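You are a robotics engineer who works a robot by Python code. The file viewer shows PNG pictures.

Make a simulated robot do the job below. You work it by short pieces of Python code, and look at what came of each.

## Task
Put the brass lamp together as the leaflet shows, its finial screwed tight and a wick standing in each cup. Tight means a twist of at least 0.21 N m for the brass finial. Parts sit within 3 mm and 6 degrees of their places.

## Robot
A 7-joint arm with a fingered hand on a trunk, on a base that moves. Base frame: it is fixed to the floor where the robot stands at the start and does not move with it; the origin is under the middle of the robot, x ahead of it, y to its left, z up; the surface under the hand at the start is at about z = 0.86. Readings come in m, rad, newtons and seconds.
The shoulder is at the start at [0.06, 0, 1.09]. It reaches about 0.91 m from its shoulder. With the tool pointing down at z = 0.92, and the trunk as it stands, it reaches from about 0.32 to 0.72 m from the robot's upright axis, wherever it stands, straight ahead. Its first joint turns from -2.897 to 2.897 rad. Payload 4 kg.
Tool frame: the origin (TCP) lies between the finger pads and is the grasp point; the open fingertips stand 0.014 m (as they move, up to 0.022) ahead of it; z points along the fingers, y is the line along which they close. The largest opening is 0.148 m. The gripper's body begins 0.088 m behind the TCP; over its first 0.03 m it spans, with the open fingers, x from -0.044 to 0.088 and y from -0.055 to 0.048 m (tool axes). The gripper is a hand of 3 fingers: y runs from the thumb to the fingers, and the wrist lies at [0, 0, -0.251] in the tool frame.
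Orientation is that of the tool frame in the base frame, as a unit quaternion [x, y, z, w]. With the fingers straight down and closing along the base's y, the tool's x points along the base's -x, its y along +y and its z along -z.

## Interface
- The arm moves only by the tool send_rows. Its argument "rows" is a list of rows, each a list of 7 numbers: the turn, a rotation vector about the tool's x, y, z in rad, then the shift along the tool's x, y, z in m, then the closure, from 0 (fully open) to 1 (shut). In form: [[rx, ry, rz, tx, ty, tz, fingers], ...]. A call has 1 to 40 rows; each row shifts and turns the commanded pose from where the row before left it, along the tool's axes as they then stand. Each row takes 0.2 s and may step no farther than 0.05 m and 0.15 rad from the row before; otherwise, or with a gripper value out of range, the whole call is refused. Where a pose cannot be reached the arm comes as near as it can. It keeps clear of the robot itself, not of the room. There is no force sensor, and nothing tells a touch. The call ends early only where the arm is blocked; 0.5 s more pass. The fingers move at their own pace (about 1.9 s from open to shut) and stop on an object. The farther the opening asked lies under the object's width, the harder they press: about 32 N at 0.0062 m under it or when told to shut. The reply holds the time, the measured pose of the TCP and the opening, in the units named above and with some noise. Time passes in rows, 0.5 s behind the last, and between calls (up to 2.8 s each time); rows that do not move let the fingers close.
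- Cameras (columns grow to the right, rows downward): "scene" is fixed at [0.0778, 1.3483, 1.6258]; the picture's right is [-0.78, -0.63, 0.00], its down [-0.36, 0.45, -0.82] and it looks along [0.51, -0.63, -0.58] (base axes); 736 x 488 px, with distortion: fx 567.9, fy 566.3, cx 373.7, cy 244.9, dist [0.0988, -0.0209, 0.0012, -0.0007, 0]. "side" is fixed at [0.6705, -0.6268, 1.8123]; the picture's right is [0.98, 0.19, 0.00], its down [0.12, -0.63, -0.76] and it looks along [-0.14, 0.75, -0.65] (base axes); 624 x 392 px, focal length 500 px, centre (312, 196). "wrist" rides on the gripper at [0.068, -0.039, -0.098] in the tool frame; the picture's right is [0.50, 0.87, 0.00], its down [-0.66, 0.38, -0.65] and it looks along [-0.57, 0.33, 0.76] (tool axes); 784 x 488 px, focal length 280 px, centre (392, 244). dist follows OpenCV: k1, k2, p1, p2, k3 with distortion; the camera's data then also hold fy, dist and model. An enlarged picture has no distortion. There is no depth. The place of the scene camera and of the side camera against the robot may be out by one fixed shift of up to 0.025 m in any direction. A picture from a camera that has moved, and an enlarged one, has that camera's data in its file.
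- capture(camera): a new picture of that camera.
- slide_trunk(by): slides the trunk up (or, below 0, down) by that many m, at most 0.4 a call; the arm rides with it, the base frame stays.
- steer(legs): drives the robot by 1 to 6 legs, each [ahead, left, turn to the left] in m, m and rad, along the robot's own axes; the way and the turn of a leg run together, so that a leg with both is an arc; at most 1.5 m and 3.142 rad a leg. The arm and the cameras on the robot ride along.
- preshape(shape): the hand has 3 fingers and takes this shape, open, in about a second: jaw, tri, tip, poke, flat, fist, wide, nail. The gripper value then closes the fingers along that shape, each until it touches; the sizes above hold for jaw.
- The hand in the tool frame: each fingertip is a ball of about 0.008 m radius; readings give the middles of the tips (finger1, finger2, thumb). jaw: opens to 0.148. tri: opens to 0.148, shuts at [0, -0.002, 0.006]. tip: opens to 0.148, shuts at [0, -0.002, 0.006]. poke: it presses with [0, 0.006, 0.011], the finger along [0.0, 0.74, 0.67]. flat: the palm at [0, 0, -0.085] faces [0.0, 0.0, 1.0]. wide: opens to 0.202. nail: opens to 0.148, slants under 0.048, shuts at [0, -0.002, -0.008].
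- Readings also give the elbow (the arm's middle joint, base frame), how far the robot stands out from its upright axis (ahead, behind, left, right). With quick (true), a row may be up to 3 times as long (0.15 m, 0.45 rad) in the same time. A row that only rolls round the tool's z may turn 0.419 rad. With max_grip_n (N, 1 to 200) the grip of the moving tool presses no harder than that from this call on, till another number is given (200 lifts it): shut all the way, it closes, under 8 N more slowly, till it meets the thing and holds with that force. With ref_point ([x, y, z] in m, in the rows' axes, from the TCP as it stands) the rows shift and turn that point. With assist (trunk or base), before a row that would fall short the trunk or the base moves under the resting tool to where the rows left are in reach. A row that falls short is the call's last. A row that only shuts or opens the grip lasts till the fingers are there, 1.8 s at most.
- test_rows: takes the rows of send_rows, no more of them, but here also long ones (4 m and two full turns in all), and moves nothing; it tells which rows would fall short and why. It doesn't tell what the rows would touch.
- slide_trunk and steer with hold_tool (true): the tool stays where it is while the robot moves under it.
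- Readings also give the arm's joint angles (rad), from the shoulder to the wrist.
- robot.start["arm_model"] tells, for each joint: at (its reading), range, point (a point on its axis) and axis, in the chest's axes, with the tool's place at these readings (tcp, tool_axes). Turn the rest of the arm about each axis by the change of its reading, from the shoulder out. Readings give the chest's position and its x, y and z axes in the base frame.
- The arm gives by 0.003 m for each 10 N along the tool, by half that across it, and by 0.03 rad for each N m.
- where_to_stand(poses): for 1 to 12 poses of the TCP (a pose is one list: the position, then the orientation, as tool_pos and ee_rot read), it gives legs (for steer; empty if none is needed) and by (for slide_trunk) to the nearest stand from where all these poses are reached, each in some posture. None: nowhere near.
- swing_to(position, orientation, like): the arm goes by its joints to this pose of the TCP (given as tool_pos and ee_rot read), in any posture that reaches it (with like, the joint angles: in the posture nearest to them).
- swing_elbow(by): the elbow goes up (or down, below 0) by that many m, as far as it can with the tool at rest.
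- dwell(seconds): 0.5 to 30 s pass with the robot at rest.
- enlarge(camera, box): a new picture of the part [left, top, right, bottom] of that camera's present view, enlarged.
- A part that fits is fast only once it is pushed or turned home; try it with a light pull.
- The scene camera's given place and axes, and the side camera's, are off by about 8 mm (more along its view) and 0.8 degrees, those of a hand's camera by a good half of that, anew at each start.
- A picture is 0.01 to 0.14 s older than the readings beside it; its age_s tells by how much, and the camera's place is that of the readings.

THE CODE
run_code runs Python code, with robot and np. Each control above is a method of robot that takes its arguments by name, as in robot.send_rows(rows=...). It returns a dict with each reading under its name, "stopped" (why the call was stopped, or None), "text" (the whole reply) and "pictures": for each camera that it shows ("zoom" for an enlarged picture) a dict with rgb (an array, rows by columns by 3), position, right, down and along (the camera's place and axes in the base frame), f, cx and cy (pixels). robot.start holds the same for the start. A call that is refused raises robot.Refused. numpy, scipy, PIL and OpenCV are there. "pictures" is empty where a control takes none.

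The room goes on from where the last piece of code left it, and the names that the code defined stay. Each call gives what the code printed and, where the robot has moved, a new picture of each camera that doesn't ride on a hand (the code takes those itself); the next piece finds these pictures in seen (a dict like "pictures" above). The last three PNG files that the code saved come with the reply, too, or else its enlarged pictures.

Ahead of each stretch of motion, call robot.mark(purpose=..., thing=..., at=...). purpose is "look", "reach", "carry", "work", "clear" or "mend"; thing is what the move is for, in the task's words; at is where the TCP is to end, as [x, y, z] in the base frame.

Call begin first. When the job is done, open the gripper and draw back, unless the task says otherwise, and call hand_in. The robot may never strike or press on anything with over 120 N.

Request:
begin()

```text
The code runs in /workdir/runs/start0.
time_s: 0.0
tool_pos: [0.2914, 0.1407, 1.1317]
ee_rot: [0.0, 1.0, 0.0, 0.0]
width: 0.1478
shape: jaw
fingertips: [[0.0714, 0.041, 0.006], [-0.0709, 0.0413, 0.0055], [-0.0005, -0.0825, 0.0054]]
joint angles: [-0.541, -0.26, 0.005, 2.073, 0.002, 1.328, -1.025]
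elbow: [0.0166, -0.0243, 1.4238]
trunk travel left (down, up): [-0.525, 0.065]
robot x, y, heading: [0.0039, -0.0018, 0.002]
stands out: [0.374, 0.285, 0.342, 0.261]
chest position: [0.0001, 0.0002, 1.091]
chest axes: [[1.0, 0.0, 0.0], [0.0, 1.0, -0.0001], [0.0, 0.0001, 1.0]]
at 0 s; pictures: scene, side
```

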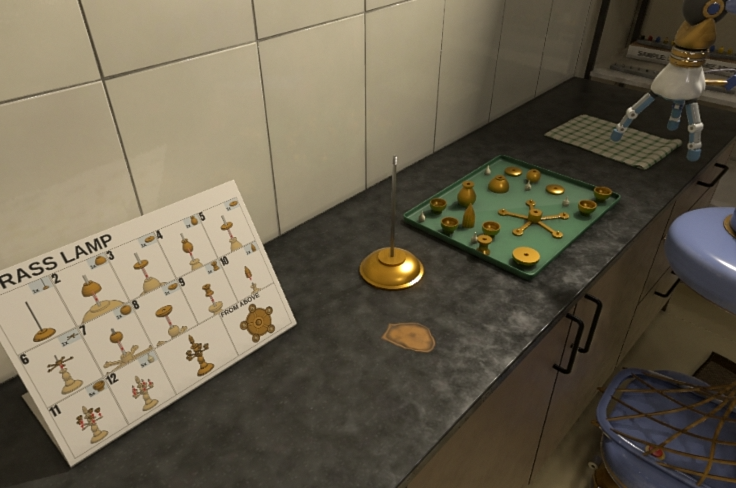

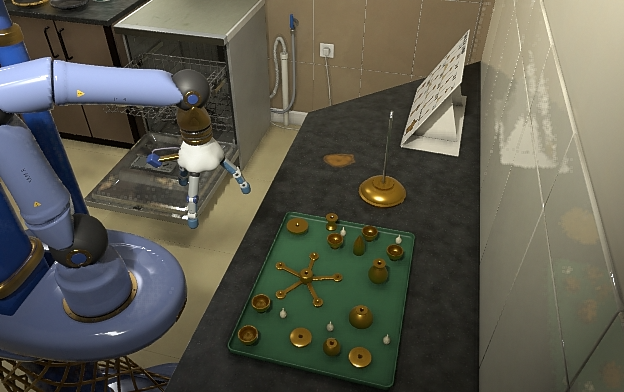

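```python
from PIL import Image
import json
def save(p,name,scale=1):
    im=Image.fromarray(np.asarray(p['rgb']).astype(np.uint8))
    if scale!=1: im=im.resize((int(im.width*scale),int(im.height*scale)),Image.LANCZOS)
    im.save(name)
print(robot.start.keys())
print(robot.start['arm_model'])
for k,v in robot.start['pictures'].items():
    print(k,{a:b for a,b in v.items() if a!='rgb'})
r=robot.enlarge(camera='scene',box=[0,170,310,475]); z=r['pictures']['zoom']; print(z['rgb'].shape, {a:b for a,b in z.items() if a!='rgb'}); save(z,'leaf.png')
r=robot.enlarge(camera='scene',box=[395,140,635,290]); z=r['pictures']['zoom']; save(z,'tray_scene.png'); ztray_scene=z
r=robot.enlarge(camera='side',box=[215,195,435,392]); z=r['pictures']['zoom']; save(z,'tray_side.png'); ztray_side=z
```

```text
dict_keys(['stopped', 'text', 'time_s', 'tool_pos', 'ee_rot', 'width', 'shape', 'fingertips', 'joint angles', 'elbow', 'trunk travel left (down, up)', 'robot x, y, heading', 'stands out', 'chest position', 'chest axes', 'pictures', 'arm_model'])
{'at': [-0.54088, -0.26075, 0.00541, 2.07363, 0.0014, 1.32872, -1.02486], 'range': [[-2.86234, 2.86234], [-1.46608, 2.05949], [-2.56563, 2.56563], [0.03491, 2.56563], [-2.86234, 2.86234], [-2.00713, 2.00713], [-3.00197, 3.00197]], 'point': [[0.06, -0.0001, -0.1617], [0.06, -0.0001, 0.0002], [0.0377, -0.0135, 0.0978], [0.0158, -0.0265, 0.3348], [0.1091, 0.0303, 0.3455], [0.2916, 0.1411, 0.2927], [0.2916, 0.1411, 0.2227]], 'axis': [[0.0, 0.0001, -1.0], [-0.515, 0.8572, 0.0001], [-0.221, -0.1329, 0.9662], [-0.5194, 0.8545, -0.0013], [0.8298, 0.504, -0.2397], [-0.5191, 0.8547, 0.0001], [-0.0001, 0.0, -1.0]], 'slides': [False, False, False, False, False, False, False], 'tcp': [0.2916, 0.1411, 0.0421], 'tool_axes': [[-1.0, 0.0001, 0.0001], [0.0001,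 1.0, 0.0], [-0.0001, 0.0, -1.0]]}
scene {'position': array([0.0778, 1.3483, 1.6258]), 'right': array([-0.7771, -0.6294,  0.    ]), 'down': array([-0.3643,  0.4497, -0.8155]), 'along': array([ 0.5133, -0.6337, -0.5787]), 'f': 567.9, 'cx': 373.7, 'cy': 244.9, 'fy': 566.3, 'dist': array([ 0.0988, -0.0209,  0.0012, -0.0007,  0.    ]), 'model': 'radial', 'age_s': 0.084}
wrist {'position': array([0.2234, 0.1031, 1.229 ]), 'right': array([-0.4993,  0.8664, -0.001 ]), 'down': array([0.6551, 0.3784, 0.6541]), 'along': array([ 0.567 ,  0.3258, -0.7565]), 'f': 279.6, 'cx': 392.0, 'cy': 244.0, 'age_s': 0.023}
side {'position': array([ 0.6705, -0.6268,  1.8123]), 'right': array([0.9827, 0.1853, 0.    ]), 'down': array([ 0.1198, -0.6349, -0.7633]), 'along': array([-0.1415,  0.75  , -0.6461]), 'f': 499.6, 'cx': 312.0, 'cy': 196.0, 'age_s': 0.103}
(486, 736, 3) {'position': array([0.0778, 1.3483, 1.6258]), 'right': array([-0.7771, -0.6294,  0.    ]), 'down': array([-0.3643,  0.4497, -0.8155]), 'along': array([ 0.5133, -0.6337, -0.5787]), 'f': 915.9, 'cx': 594.3, 'cy': 120.7, 'age_s': 0.084}
at 0 s; pictures: leaf.png, tray_scene.png, tray_side.png
```

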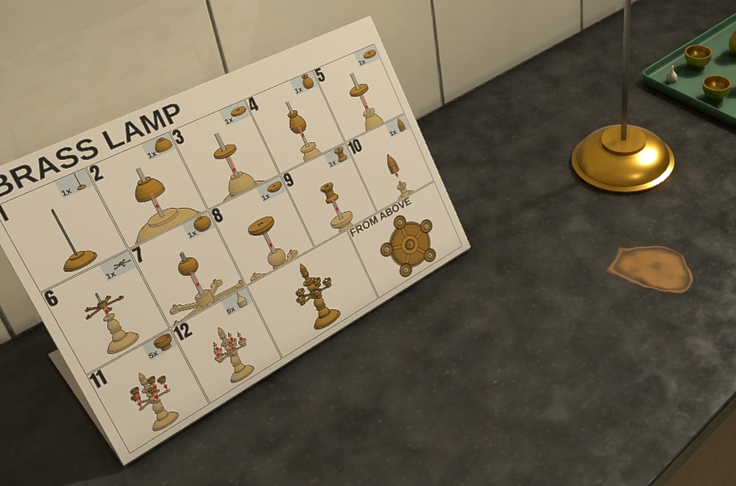

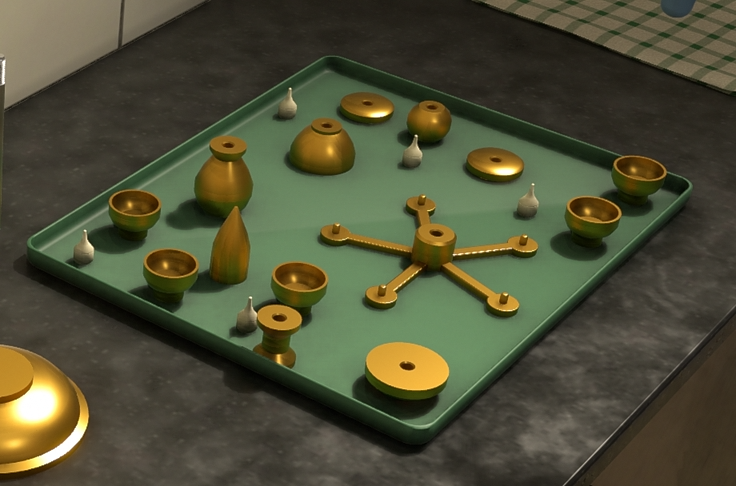

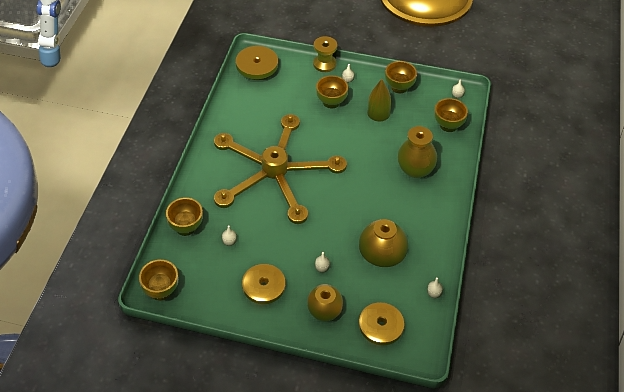

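```python
def zoom(cam,box,name=None,scale=1):
    r=robot.enlarge(camera=cam,box=box); z=r['pictures']['zoom']
    if name: save(z,name,scale)
    return z
z1=zoom('scene',[0,245,135,335],'l1.png',1.6)
z2=zoom('scene',[125,195,260,285],'l2.png',1.6)
z3=zoom('scene',[20,315,155,405],'l3.png',1.6)
```

```text
at 0 s; pictures: l1.png, l2.png, l3.png
```

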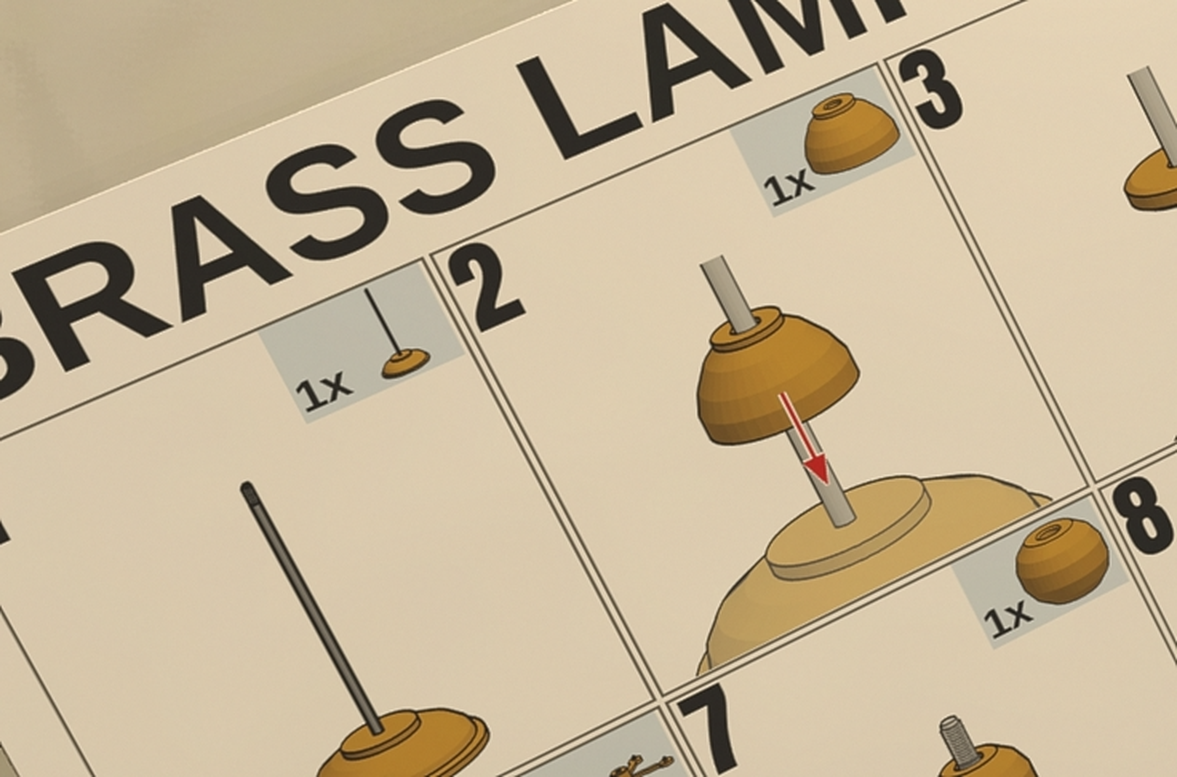

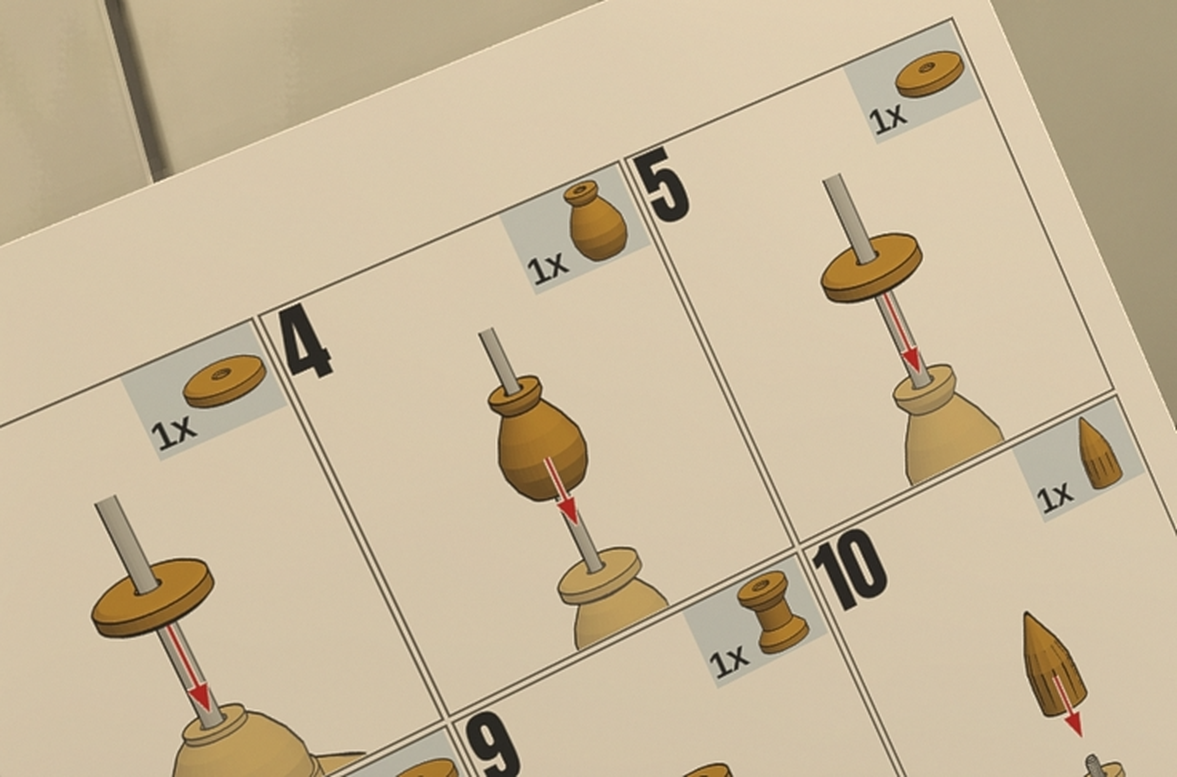

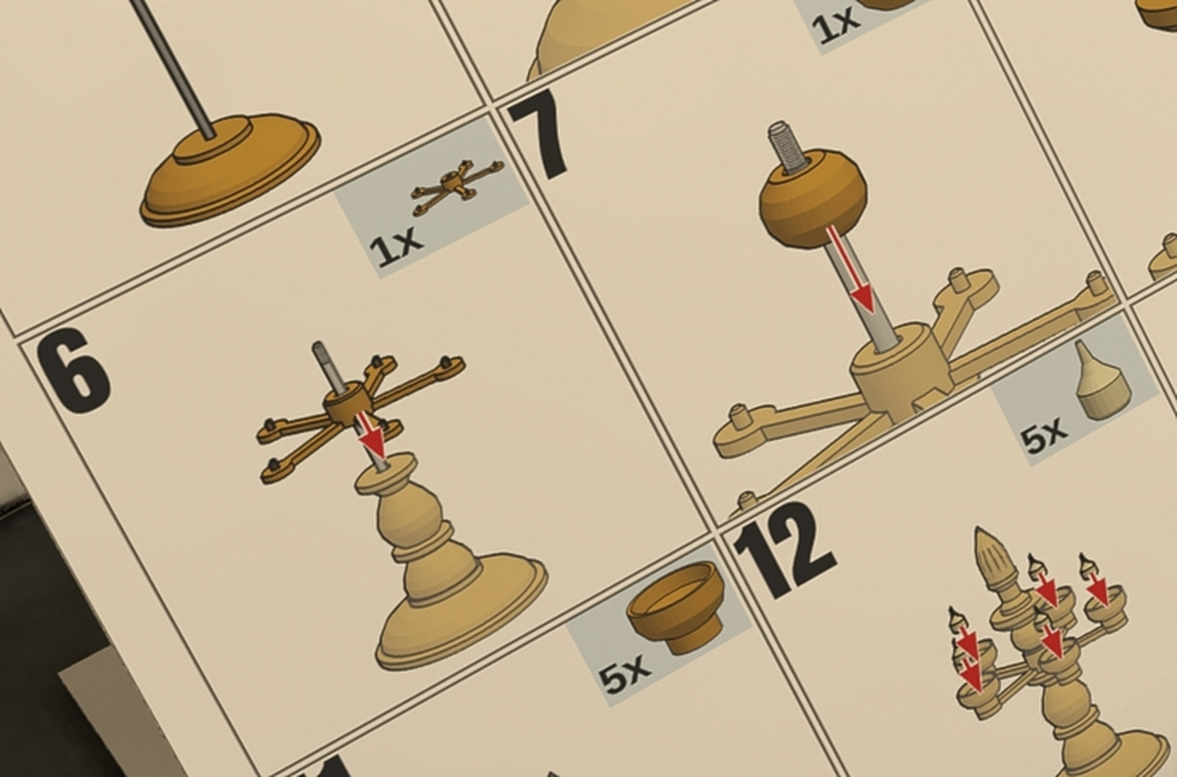

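```python
z4=zoom('scene',[145,260,280,350],'l4.png',1.6)
z5=zoom('scene',[50,370,185,460],'l5.png',1.6)
z6=zoom('scene',[165,295,300,385],'l6.png',1.6)
```

```text
at 0 s; pictures: l4.png, l5.png, l6.png
```

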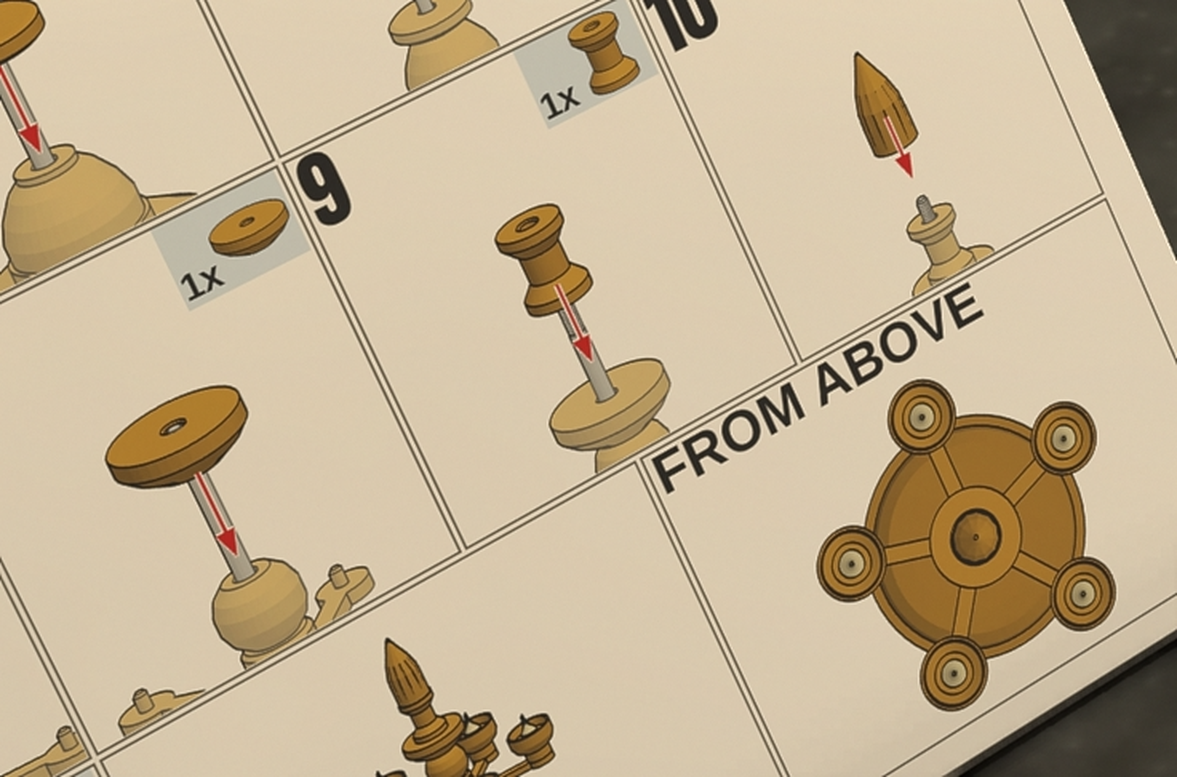

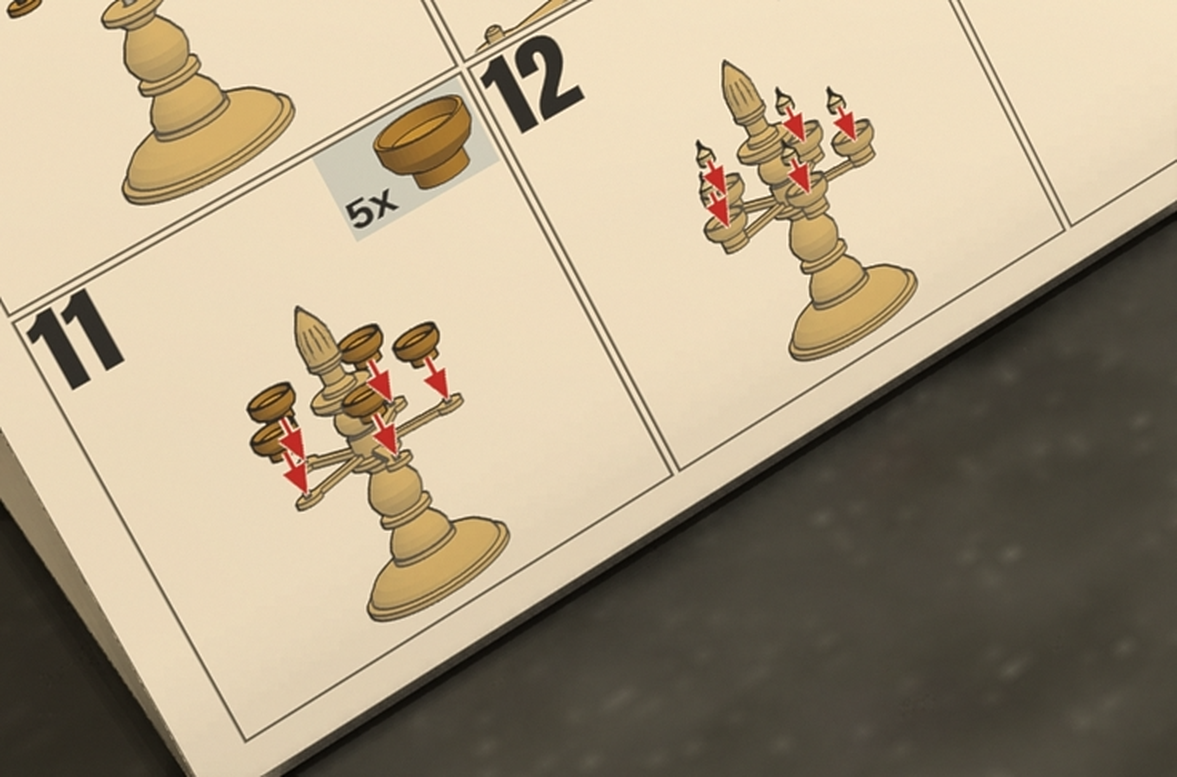

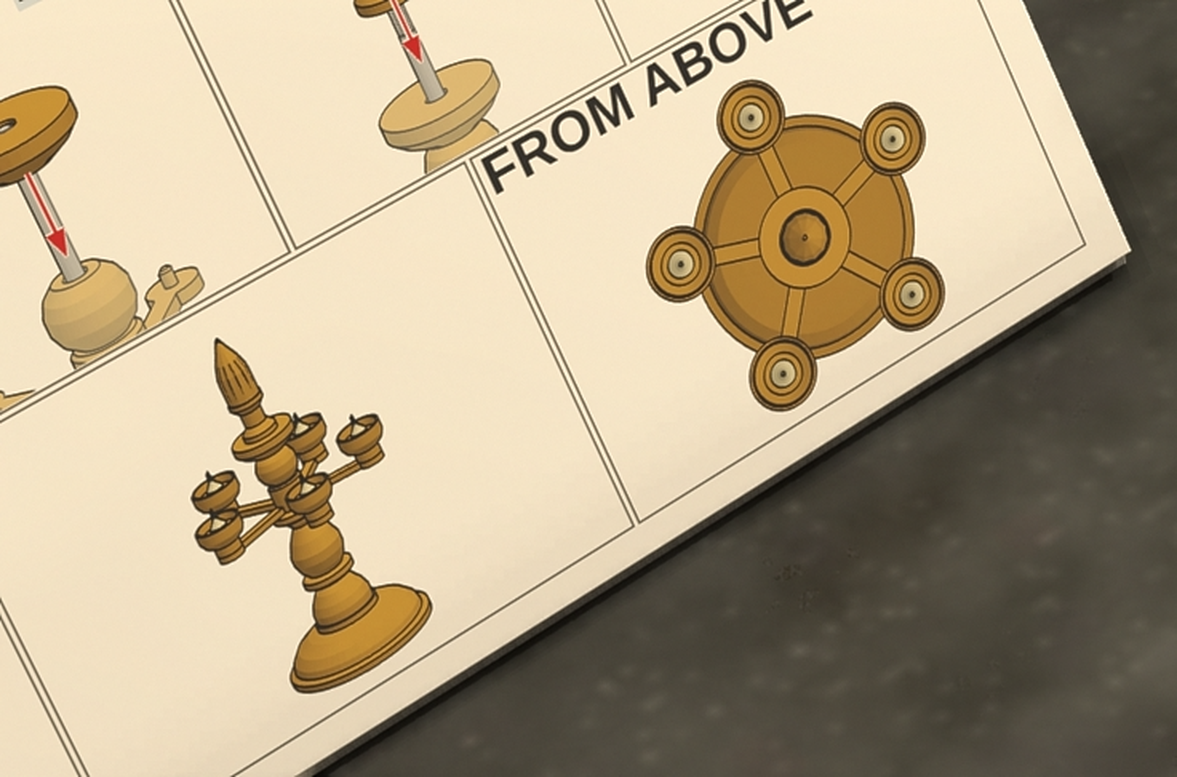

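```python
r=robot.capture(camera='wrist'); w0=r['pictures']['wrist']; save(w0,'w0.png',1.5)
zb_scene=zoom('scene',[290,145,510,295],'zb_scene.png',1.5)
zb_side=zoom('side',[300,100,470,215],'zb_side.png',1.7)
print(r['text'])
```

```text
taken
at 0 s; pictures: w0.png, zb_scene.png, zb_side.png
```

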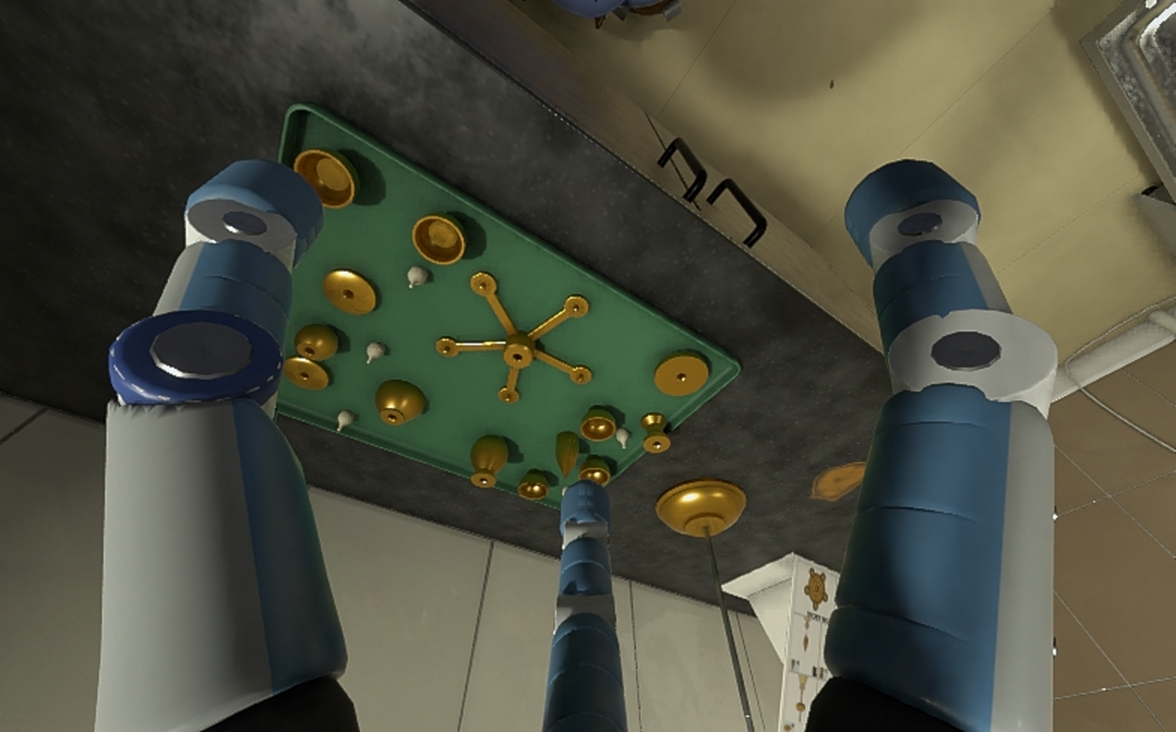

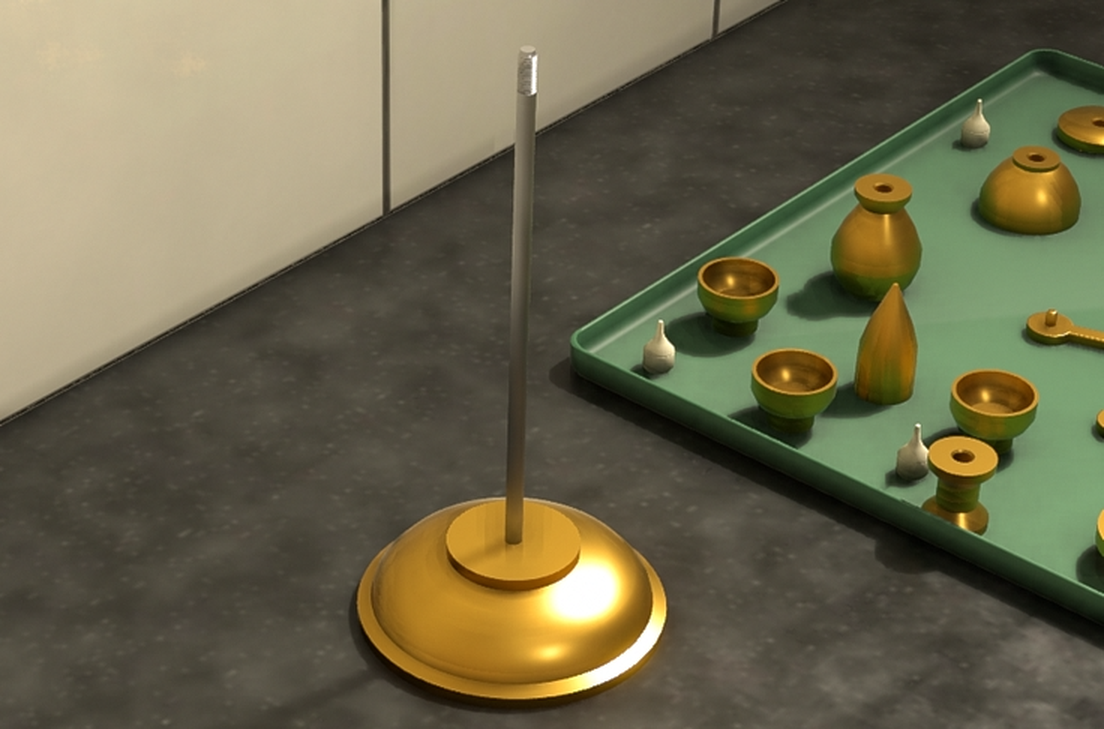

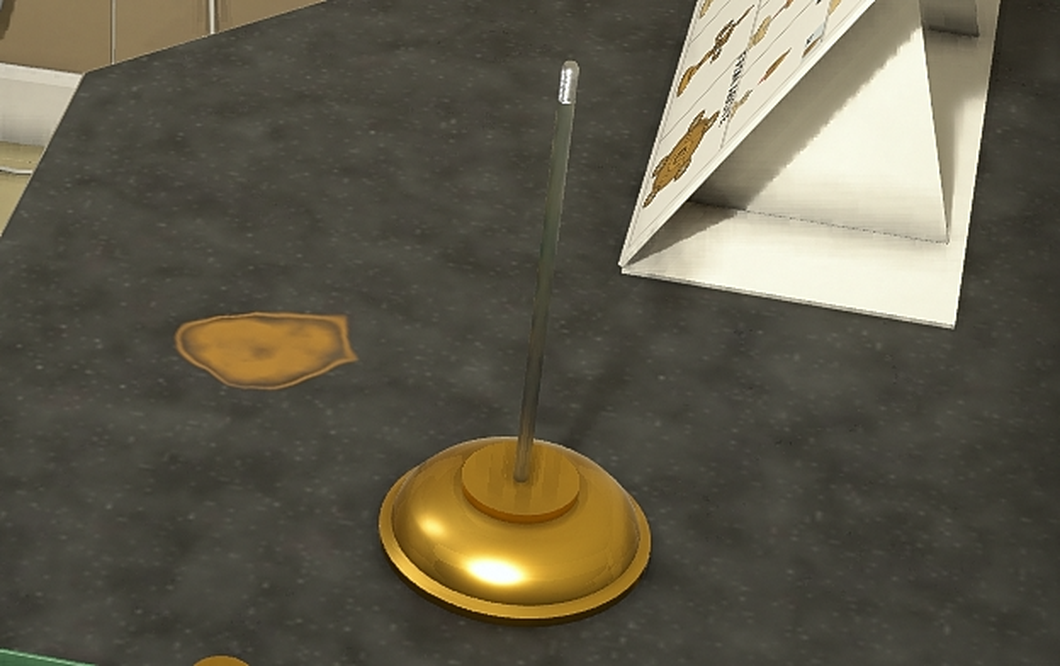

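```python
import cv2
from scipy.spatial.transform import Rotation as Rot
from scipy.optimize import least_squares
def camR(p): 
    M=np.array([p['right'],p['down'],p['along']],float)
    U,_,Vt=np.linalg.svd(M); return U@Vt
def proj(p,X):
    X=np.atleast_2d(X); c=(X-p['position'])@camR(p).T
    return np.c_[p['f']*c[:,0]/c[:,2]+p['cx'],p['f']*c[:,1]/c[:,2]+p['cy']]
def ray(p,uv):
    d=np.array([(uv[0]-p['cx'])/p['f'],(uv[1]-p['cy'])/p['f'],1])@camR(p); return d/np.linalg.norm(d)
def tri(obs):
    A=np.zeros((3,3));b=np.zeros(3)
    for p,uv in obs:
        d=ray(p,uv);M=np.eye(3)-np.outer(d,d);A+=M;b+=M@p['position']
    X=np.linalg.solve(A,b)
    return X,[np.linalg.norm(np.cross(X-p['position'],ray(p,uv))) for p,uv in obs]
def onz(p,uv,z):
    d=ray(p,uv);return p['position']+d*(z-p['position'][2])/d[2]
SA=zoom('scene',[402,175,525,257],'a.png',2)
SB=zoom('scene',[470,150,593,232],'b.png',2)
SC=zoom('scene',[495,185,625,272],'c.png',2)
for z in (SA,SB,SC): print({a:b for a,b in z.items() if a in('f','cx','cy')})
```

```text
{'f': 3363.3, 'cx': -161.0, 'cy': 414.6}
{'f': 3373.2, 'cx': -559.7, 'cy': 562.9}
{'f': 3180.2, 'cx': -662.1, 'cy': 335.1}
at 0 s; pictures: a.png, b.png, c.png
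```

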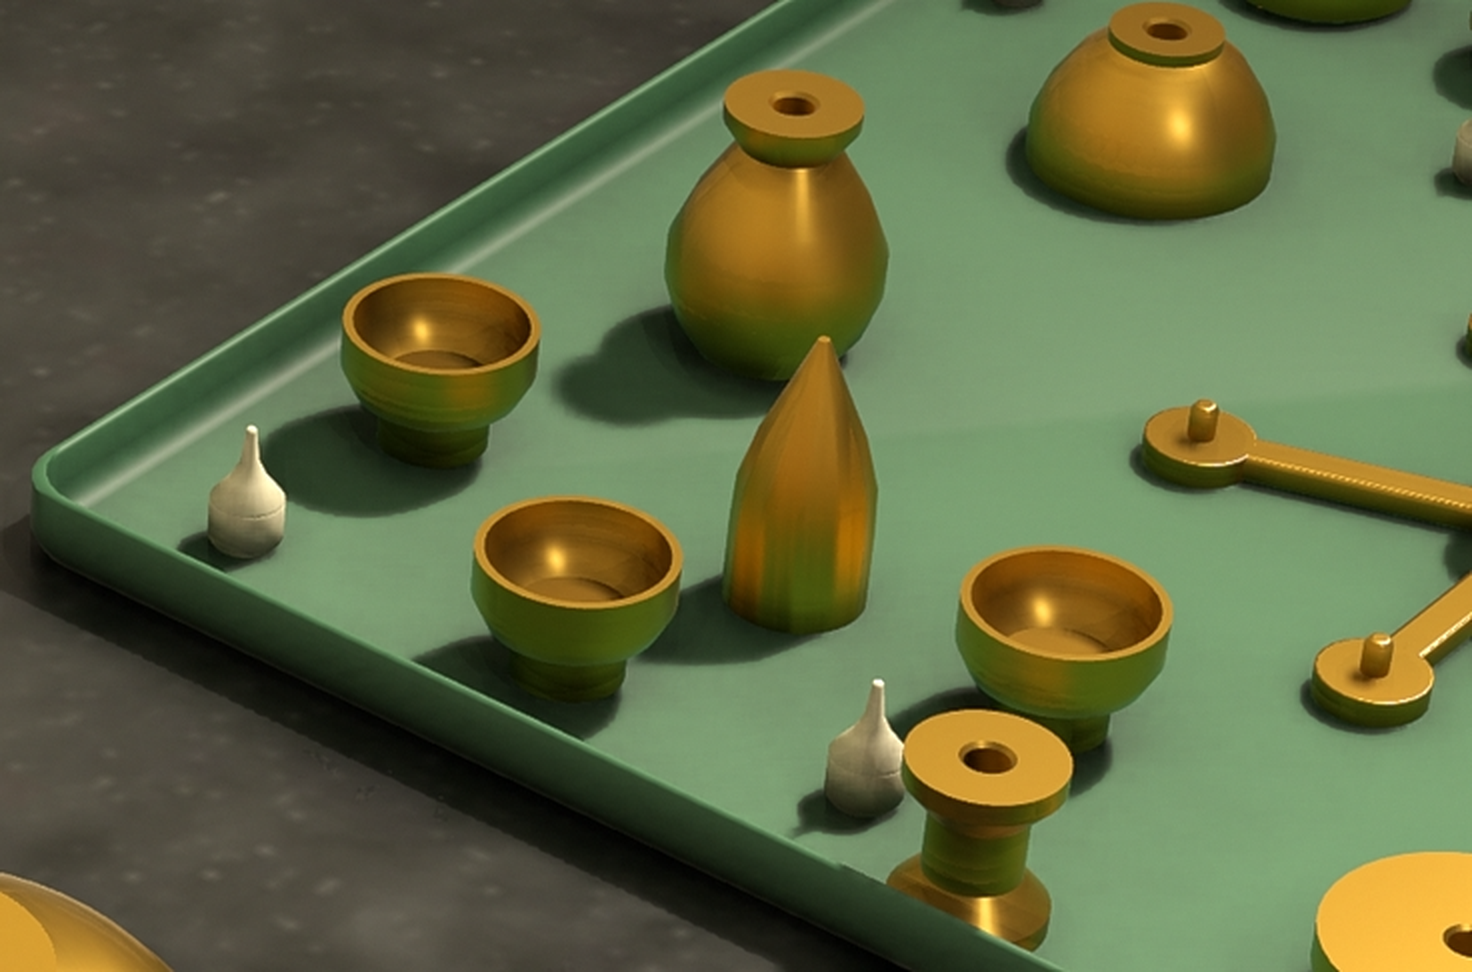

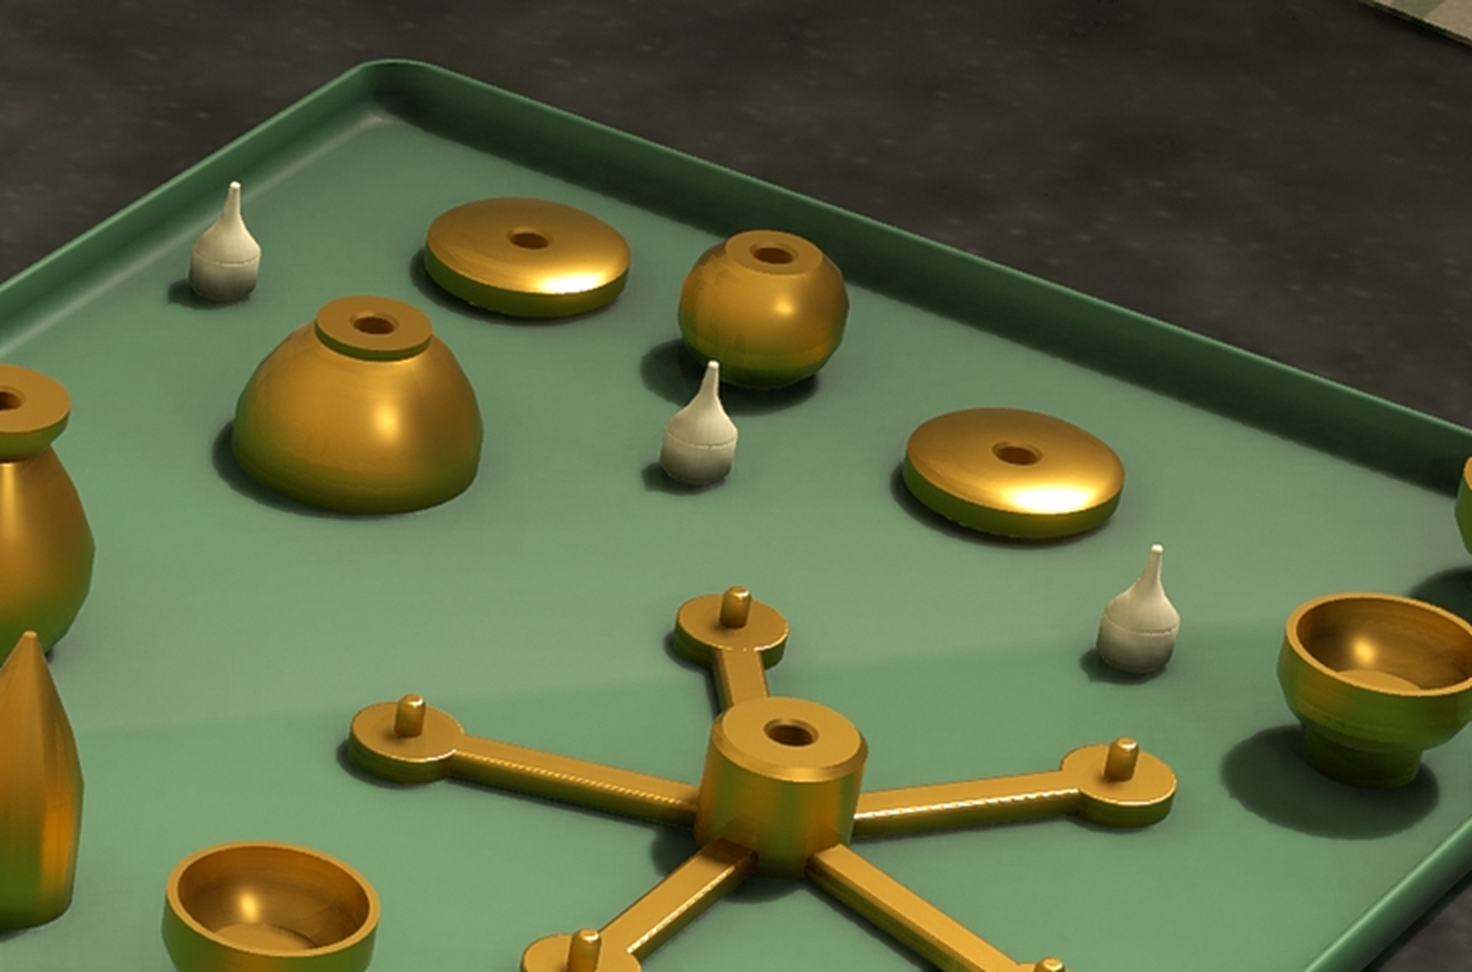

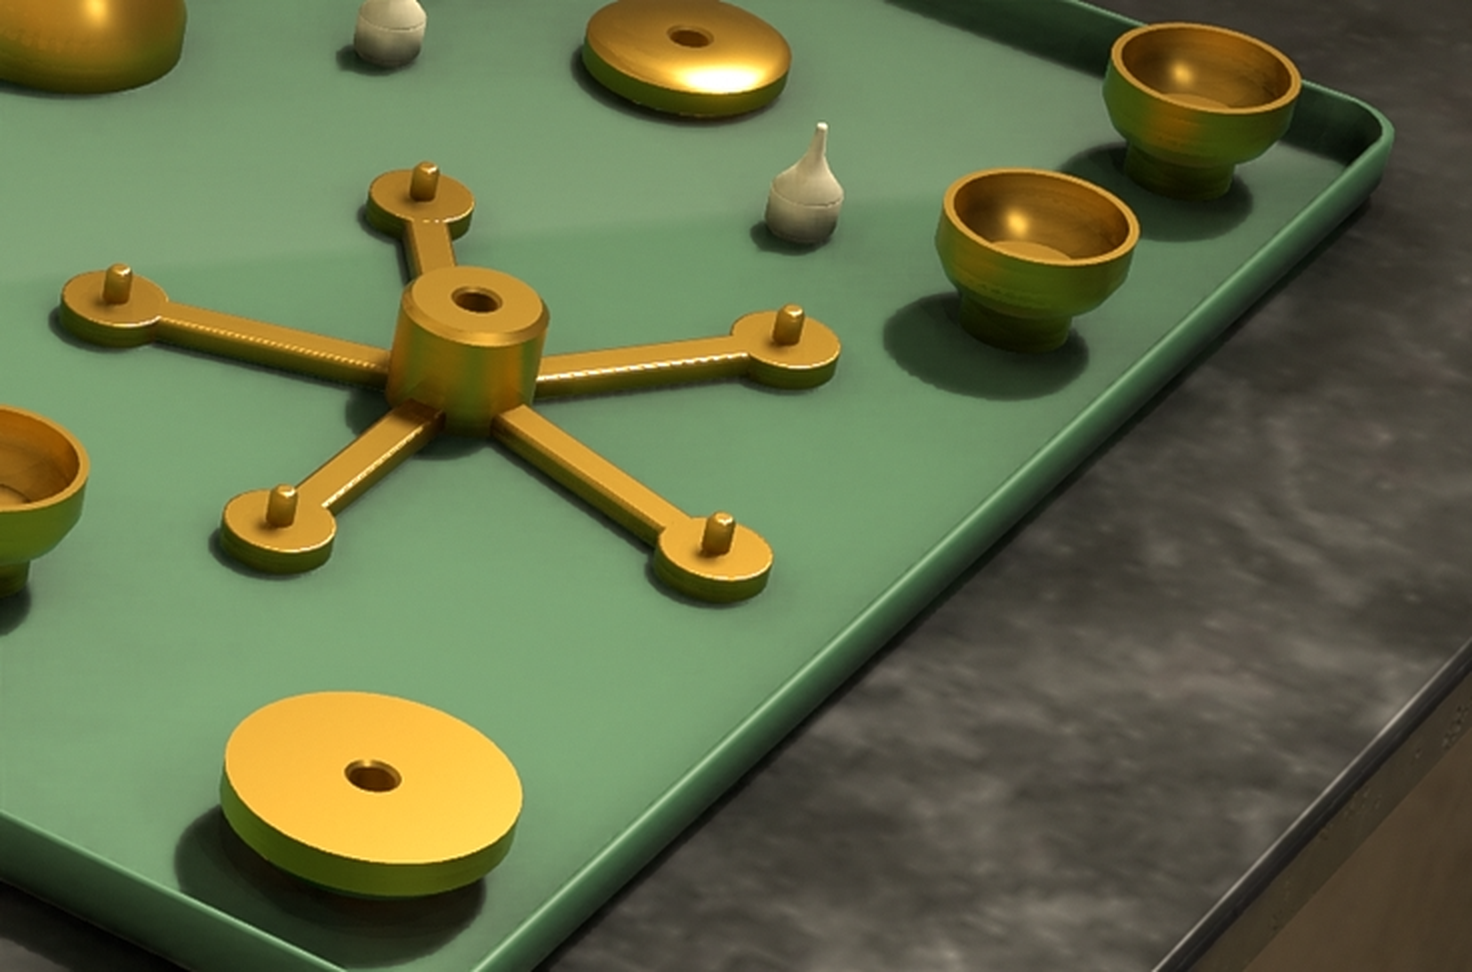

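```python
DA=zoom('side',[280,205,420,293],'a.png',2.4)
DB=zoom('side',[228,272,358,354],'b.png',2.4)
DC=zoom('side',[280,295,410,377],'c.png',2.4)
for z in (DA,DB,DC): print({a:b for a,b in z.items() if a in('f','cx','cy')},z['rgb'].shape)
```

```text
{'f': 2225.3, 'cx': 142.7, 'cy': -40.1} (392, 624, 3)
{'f': 2388.2, 'cx': 402.8, 'cy': -363.3} (392, 624, 3)
{'f': 2388.2, 'cx': 154.2, 'cy': -473.3} (392, 624, 3)
at 0 s; pictures: a.png, b.png, c.png
```

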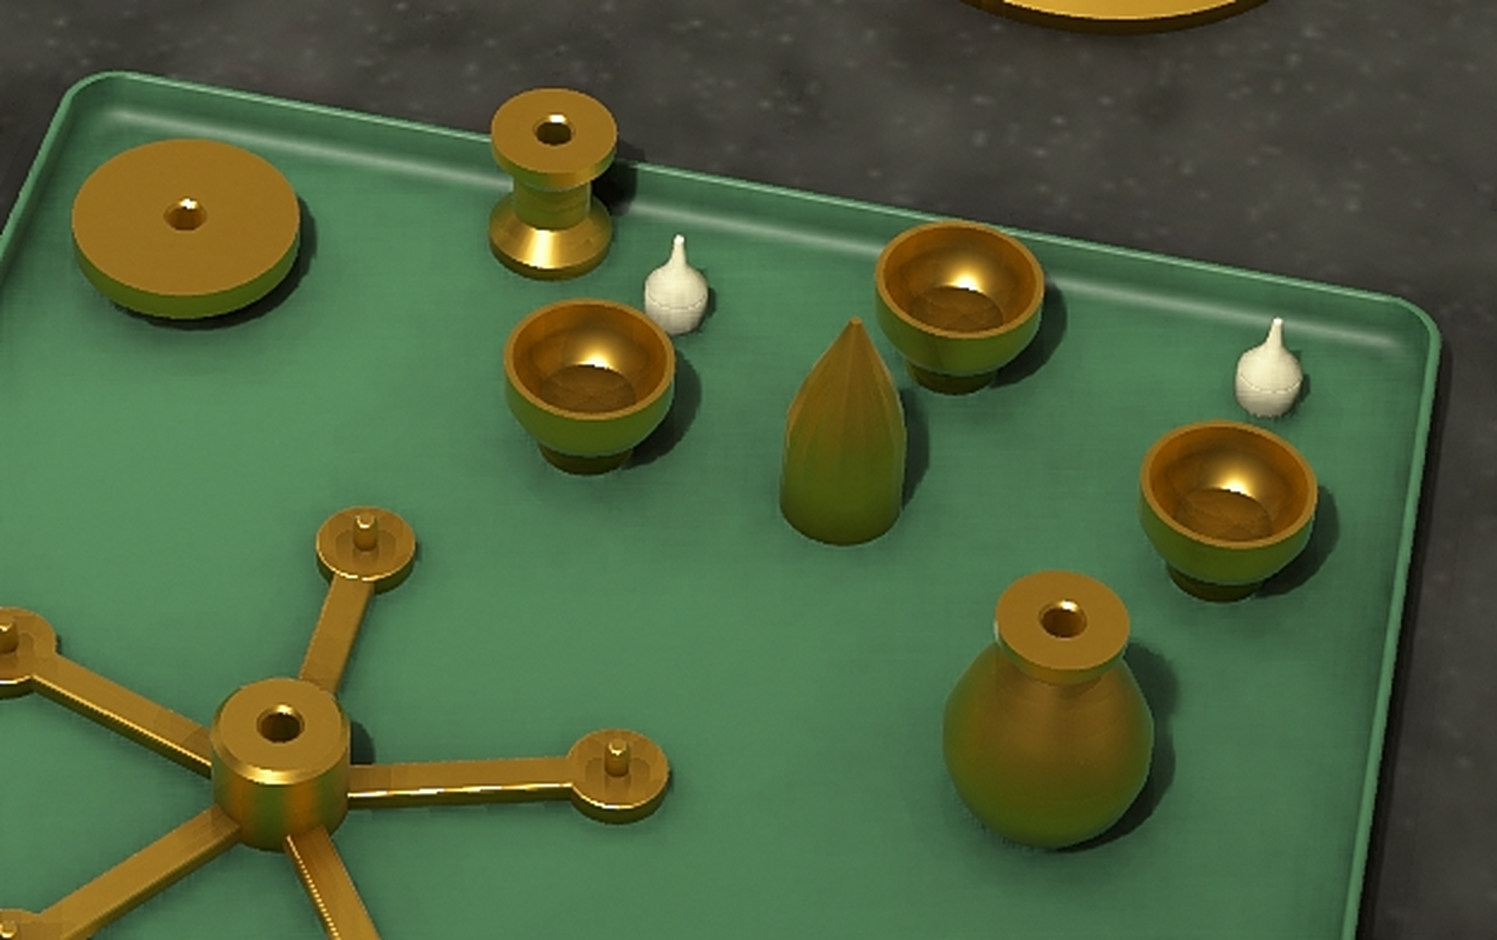

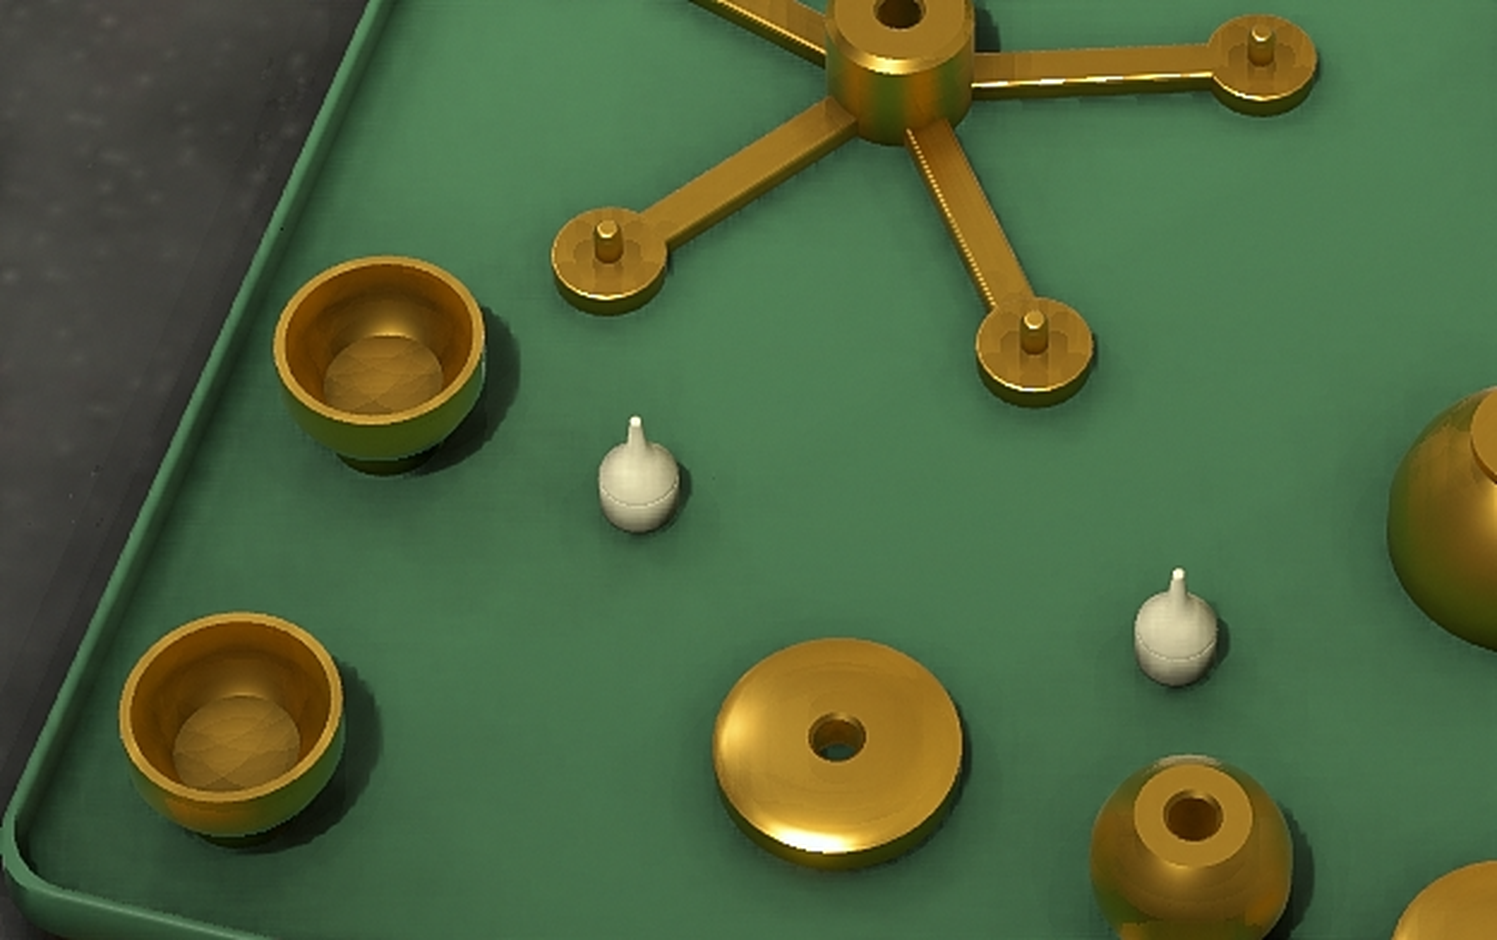

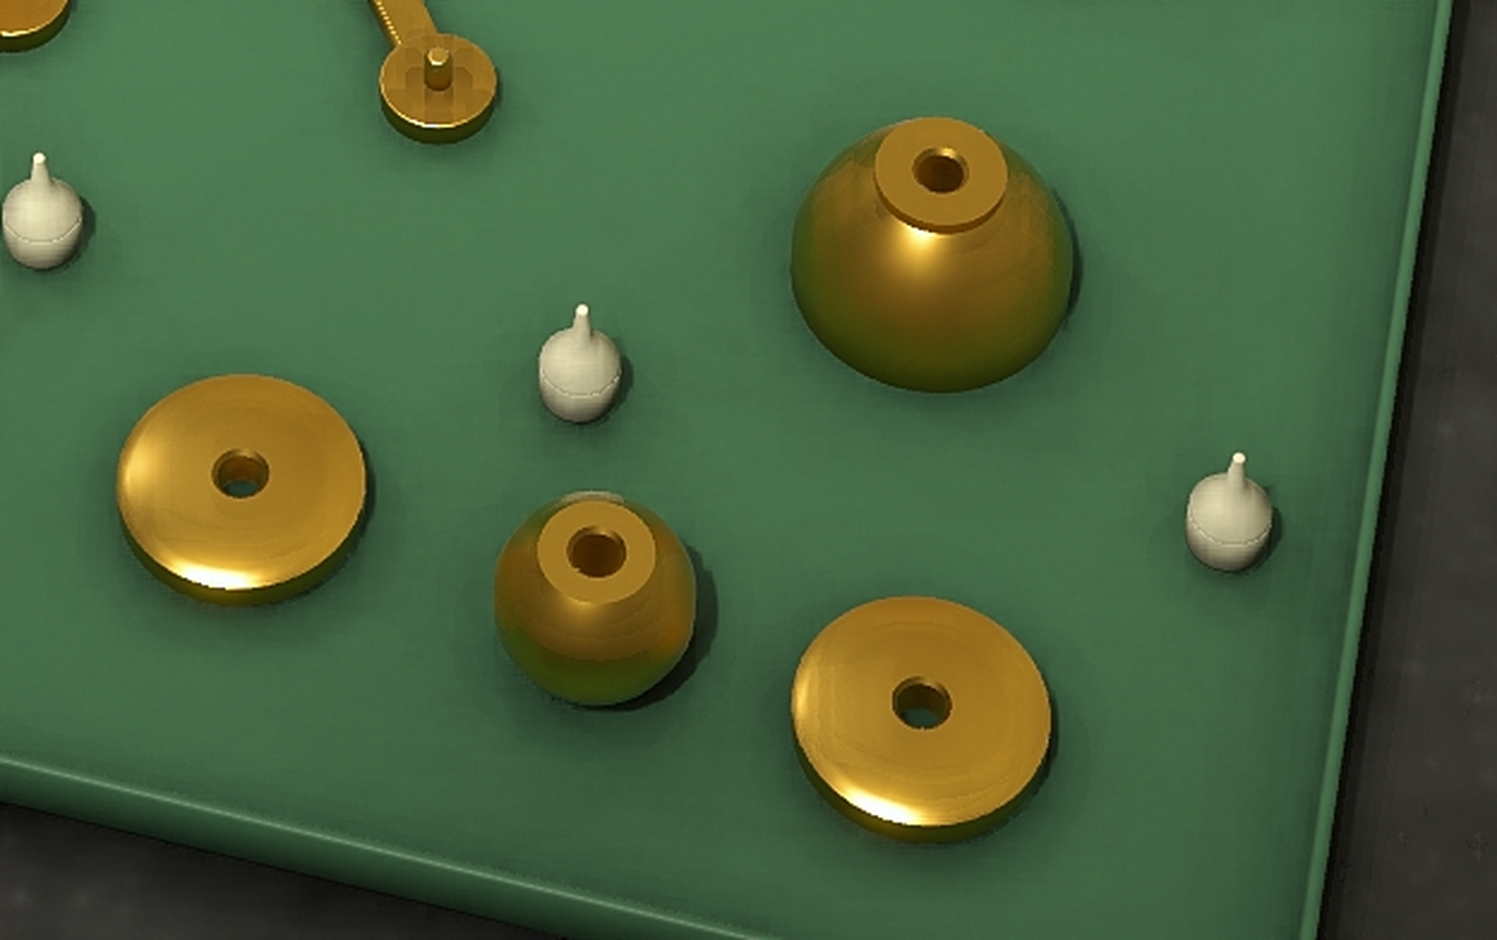

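```python
WA=zoom('wrist',[180,85,400,222],'a.png',2)
WB=zoom('wrist',[180,170,420,320],'b.png',2)
WC=zoom('wrist',[300,220,520,357],'c.png',2)
for z in (WA,WB,WC): print({a:b for a,b in z.items() if a!='rgb'},z['rgb'].shape)
```

```text
{'position': array([0.2234, 0.1031, 1.229 ]), 'right': array([-0.4993,  0.8664, -0.001 ]), 'down': array([0.6551, 0.3784, 0.6541]), 'along': array([ 0.567 ,  0.3258, -0.7565]), 'f': 995.9, 'cx': 755.3, 'cy': 566.4, 'age_s': 0.023} (488, 784, 3)
{'position': array([0.2234, 0.1031, 1.229 ]), 'right': array([-0.4993,  0.8664, -0.001 ]), 'down': array([0.6551, 0.3784, 0.6541]), 'along': array([ 0.567 ,  0.3258, -0.7565]), 'f': 909.6, 'cx': 691.3, 'cy': 240.7, 'age_s': 0.023} (488, 784, 3)
{'position': array([0.2234, 0.1031, 1.229 ]), 'right': array([-0.4993,  0.8664, -0.001 ]), 'down': array([0.6551, 0.3784, 0.6541]), 'along': array([ 0.567 ,  0.3258, -0.7565]), 'f': 995.9, 'cx': 327.9, 'cy': 85.5, 'age_s': 0.023} (488, 784, 3)
at 0 s; pictures: a.png, b.png, c.png
```

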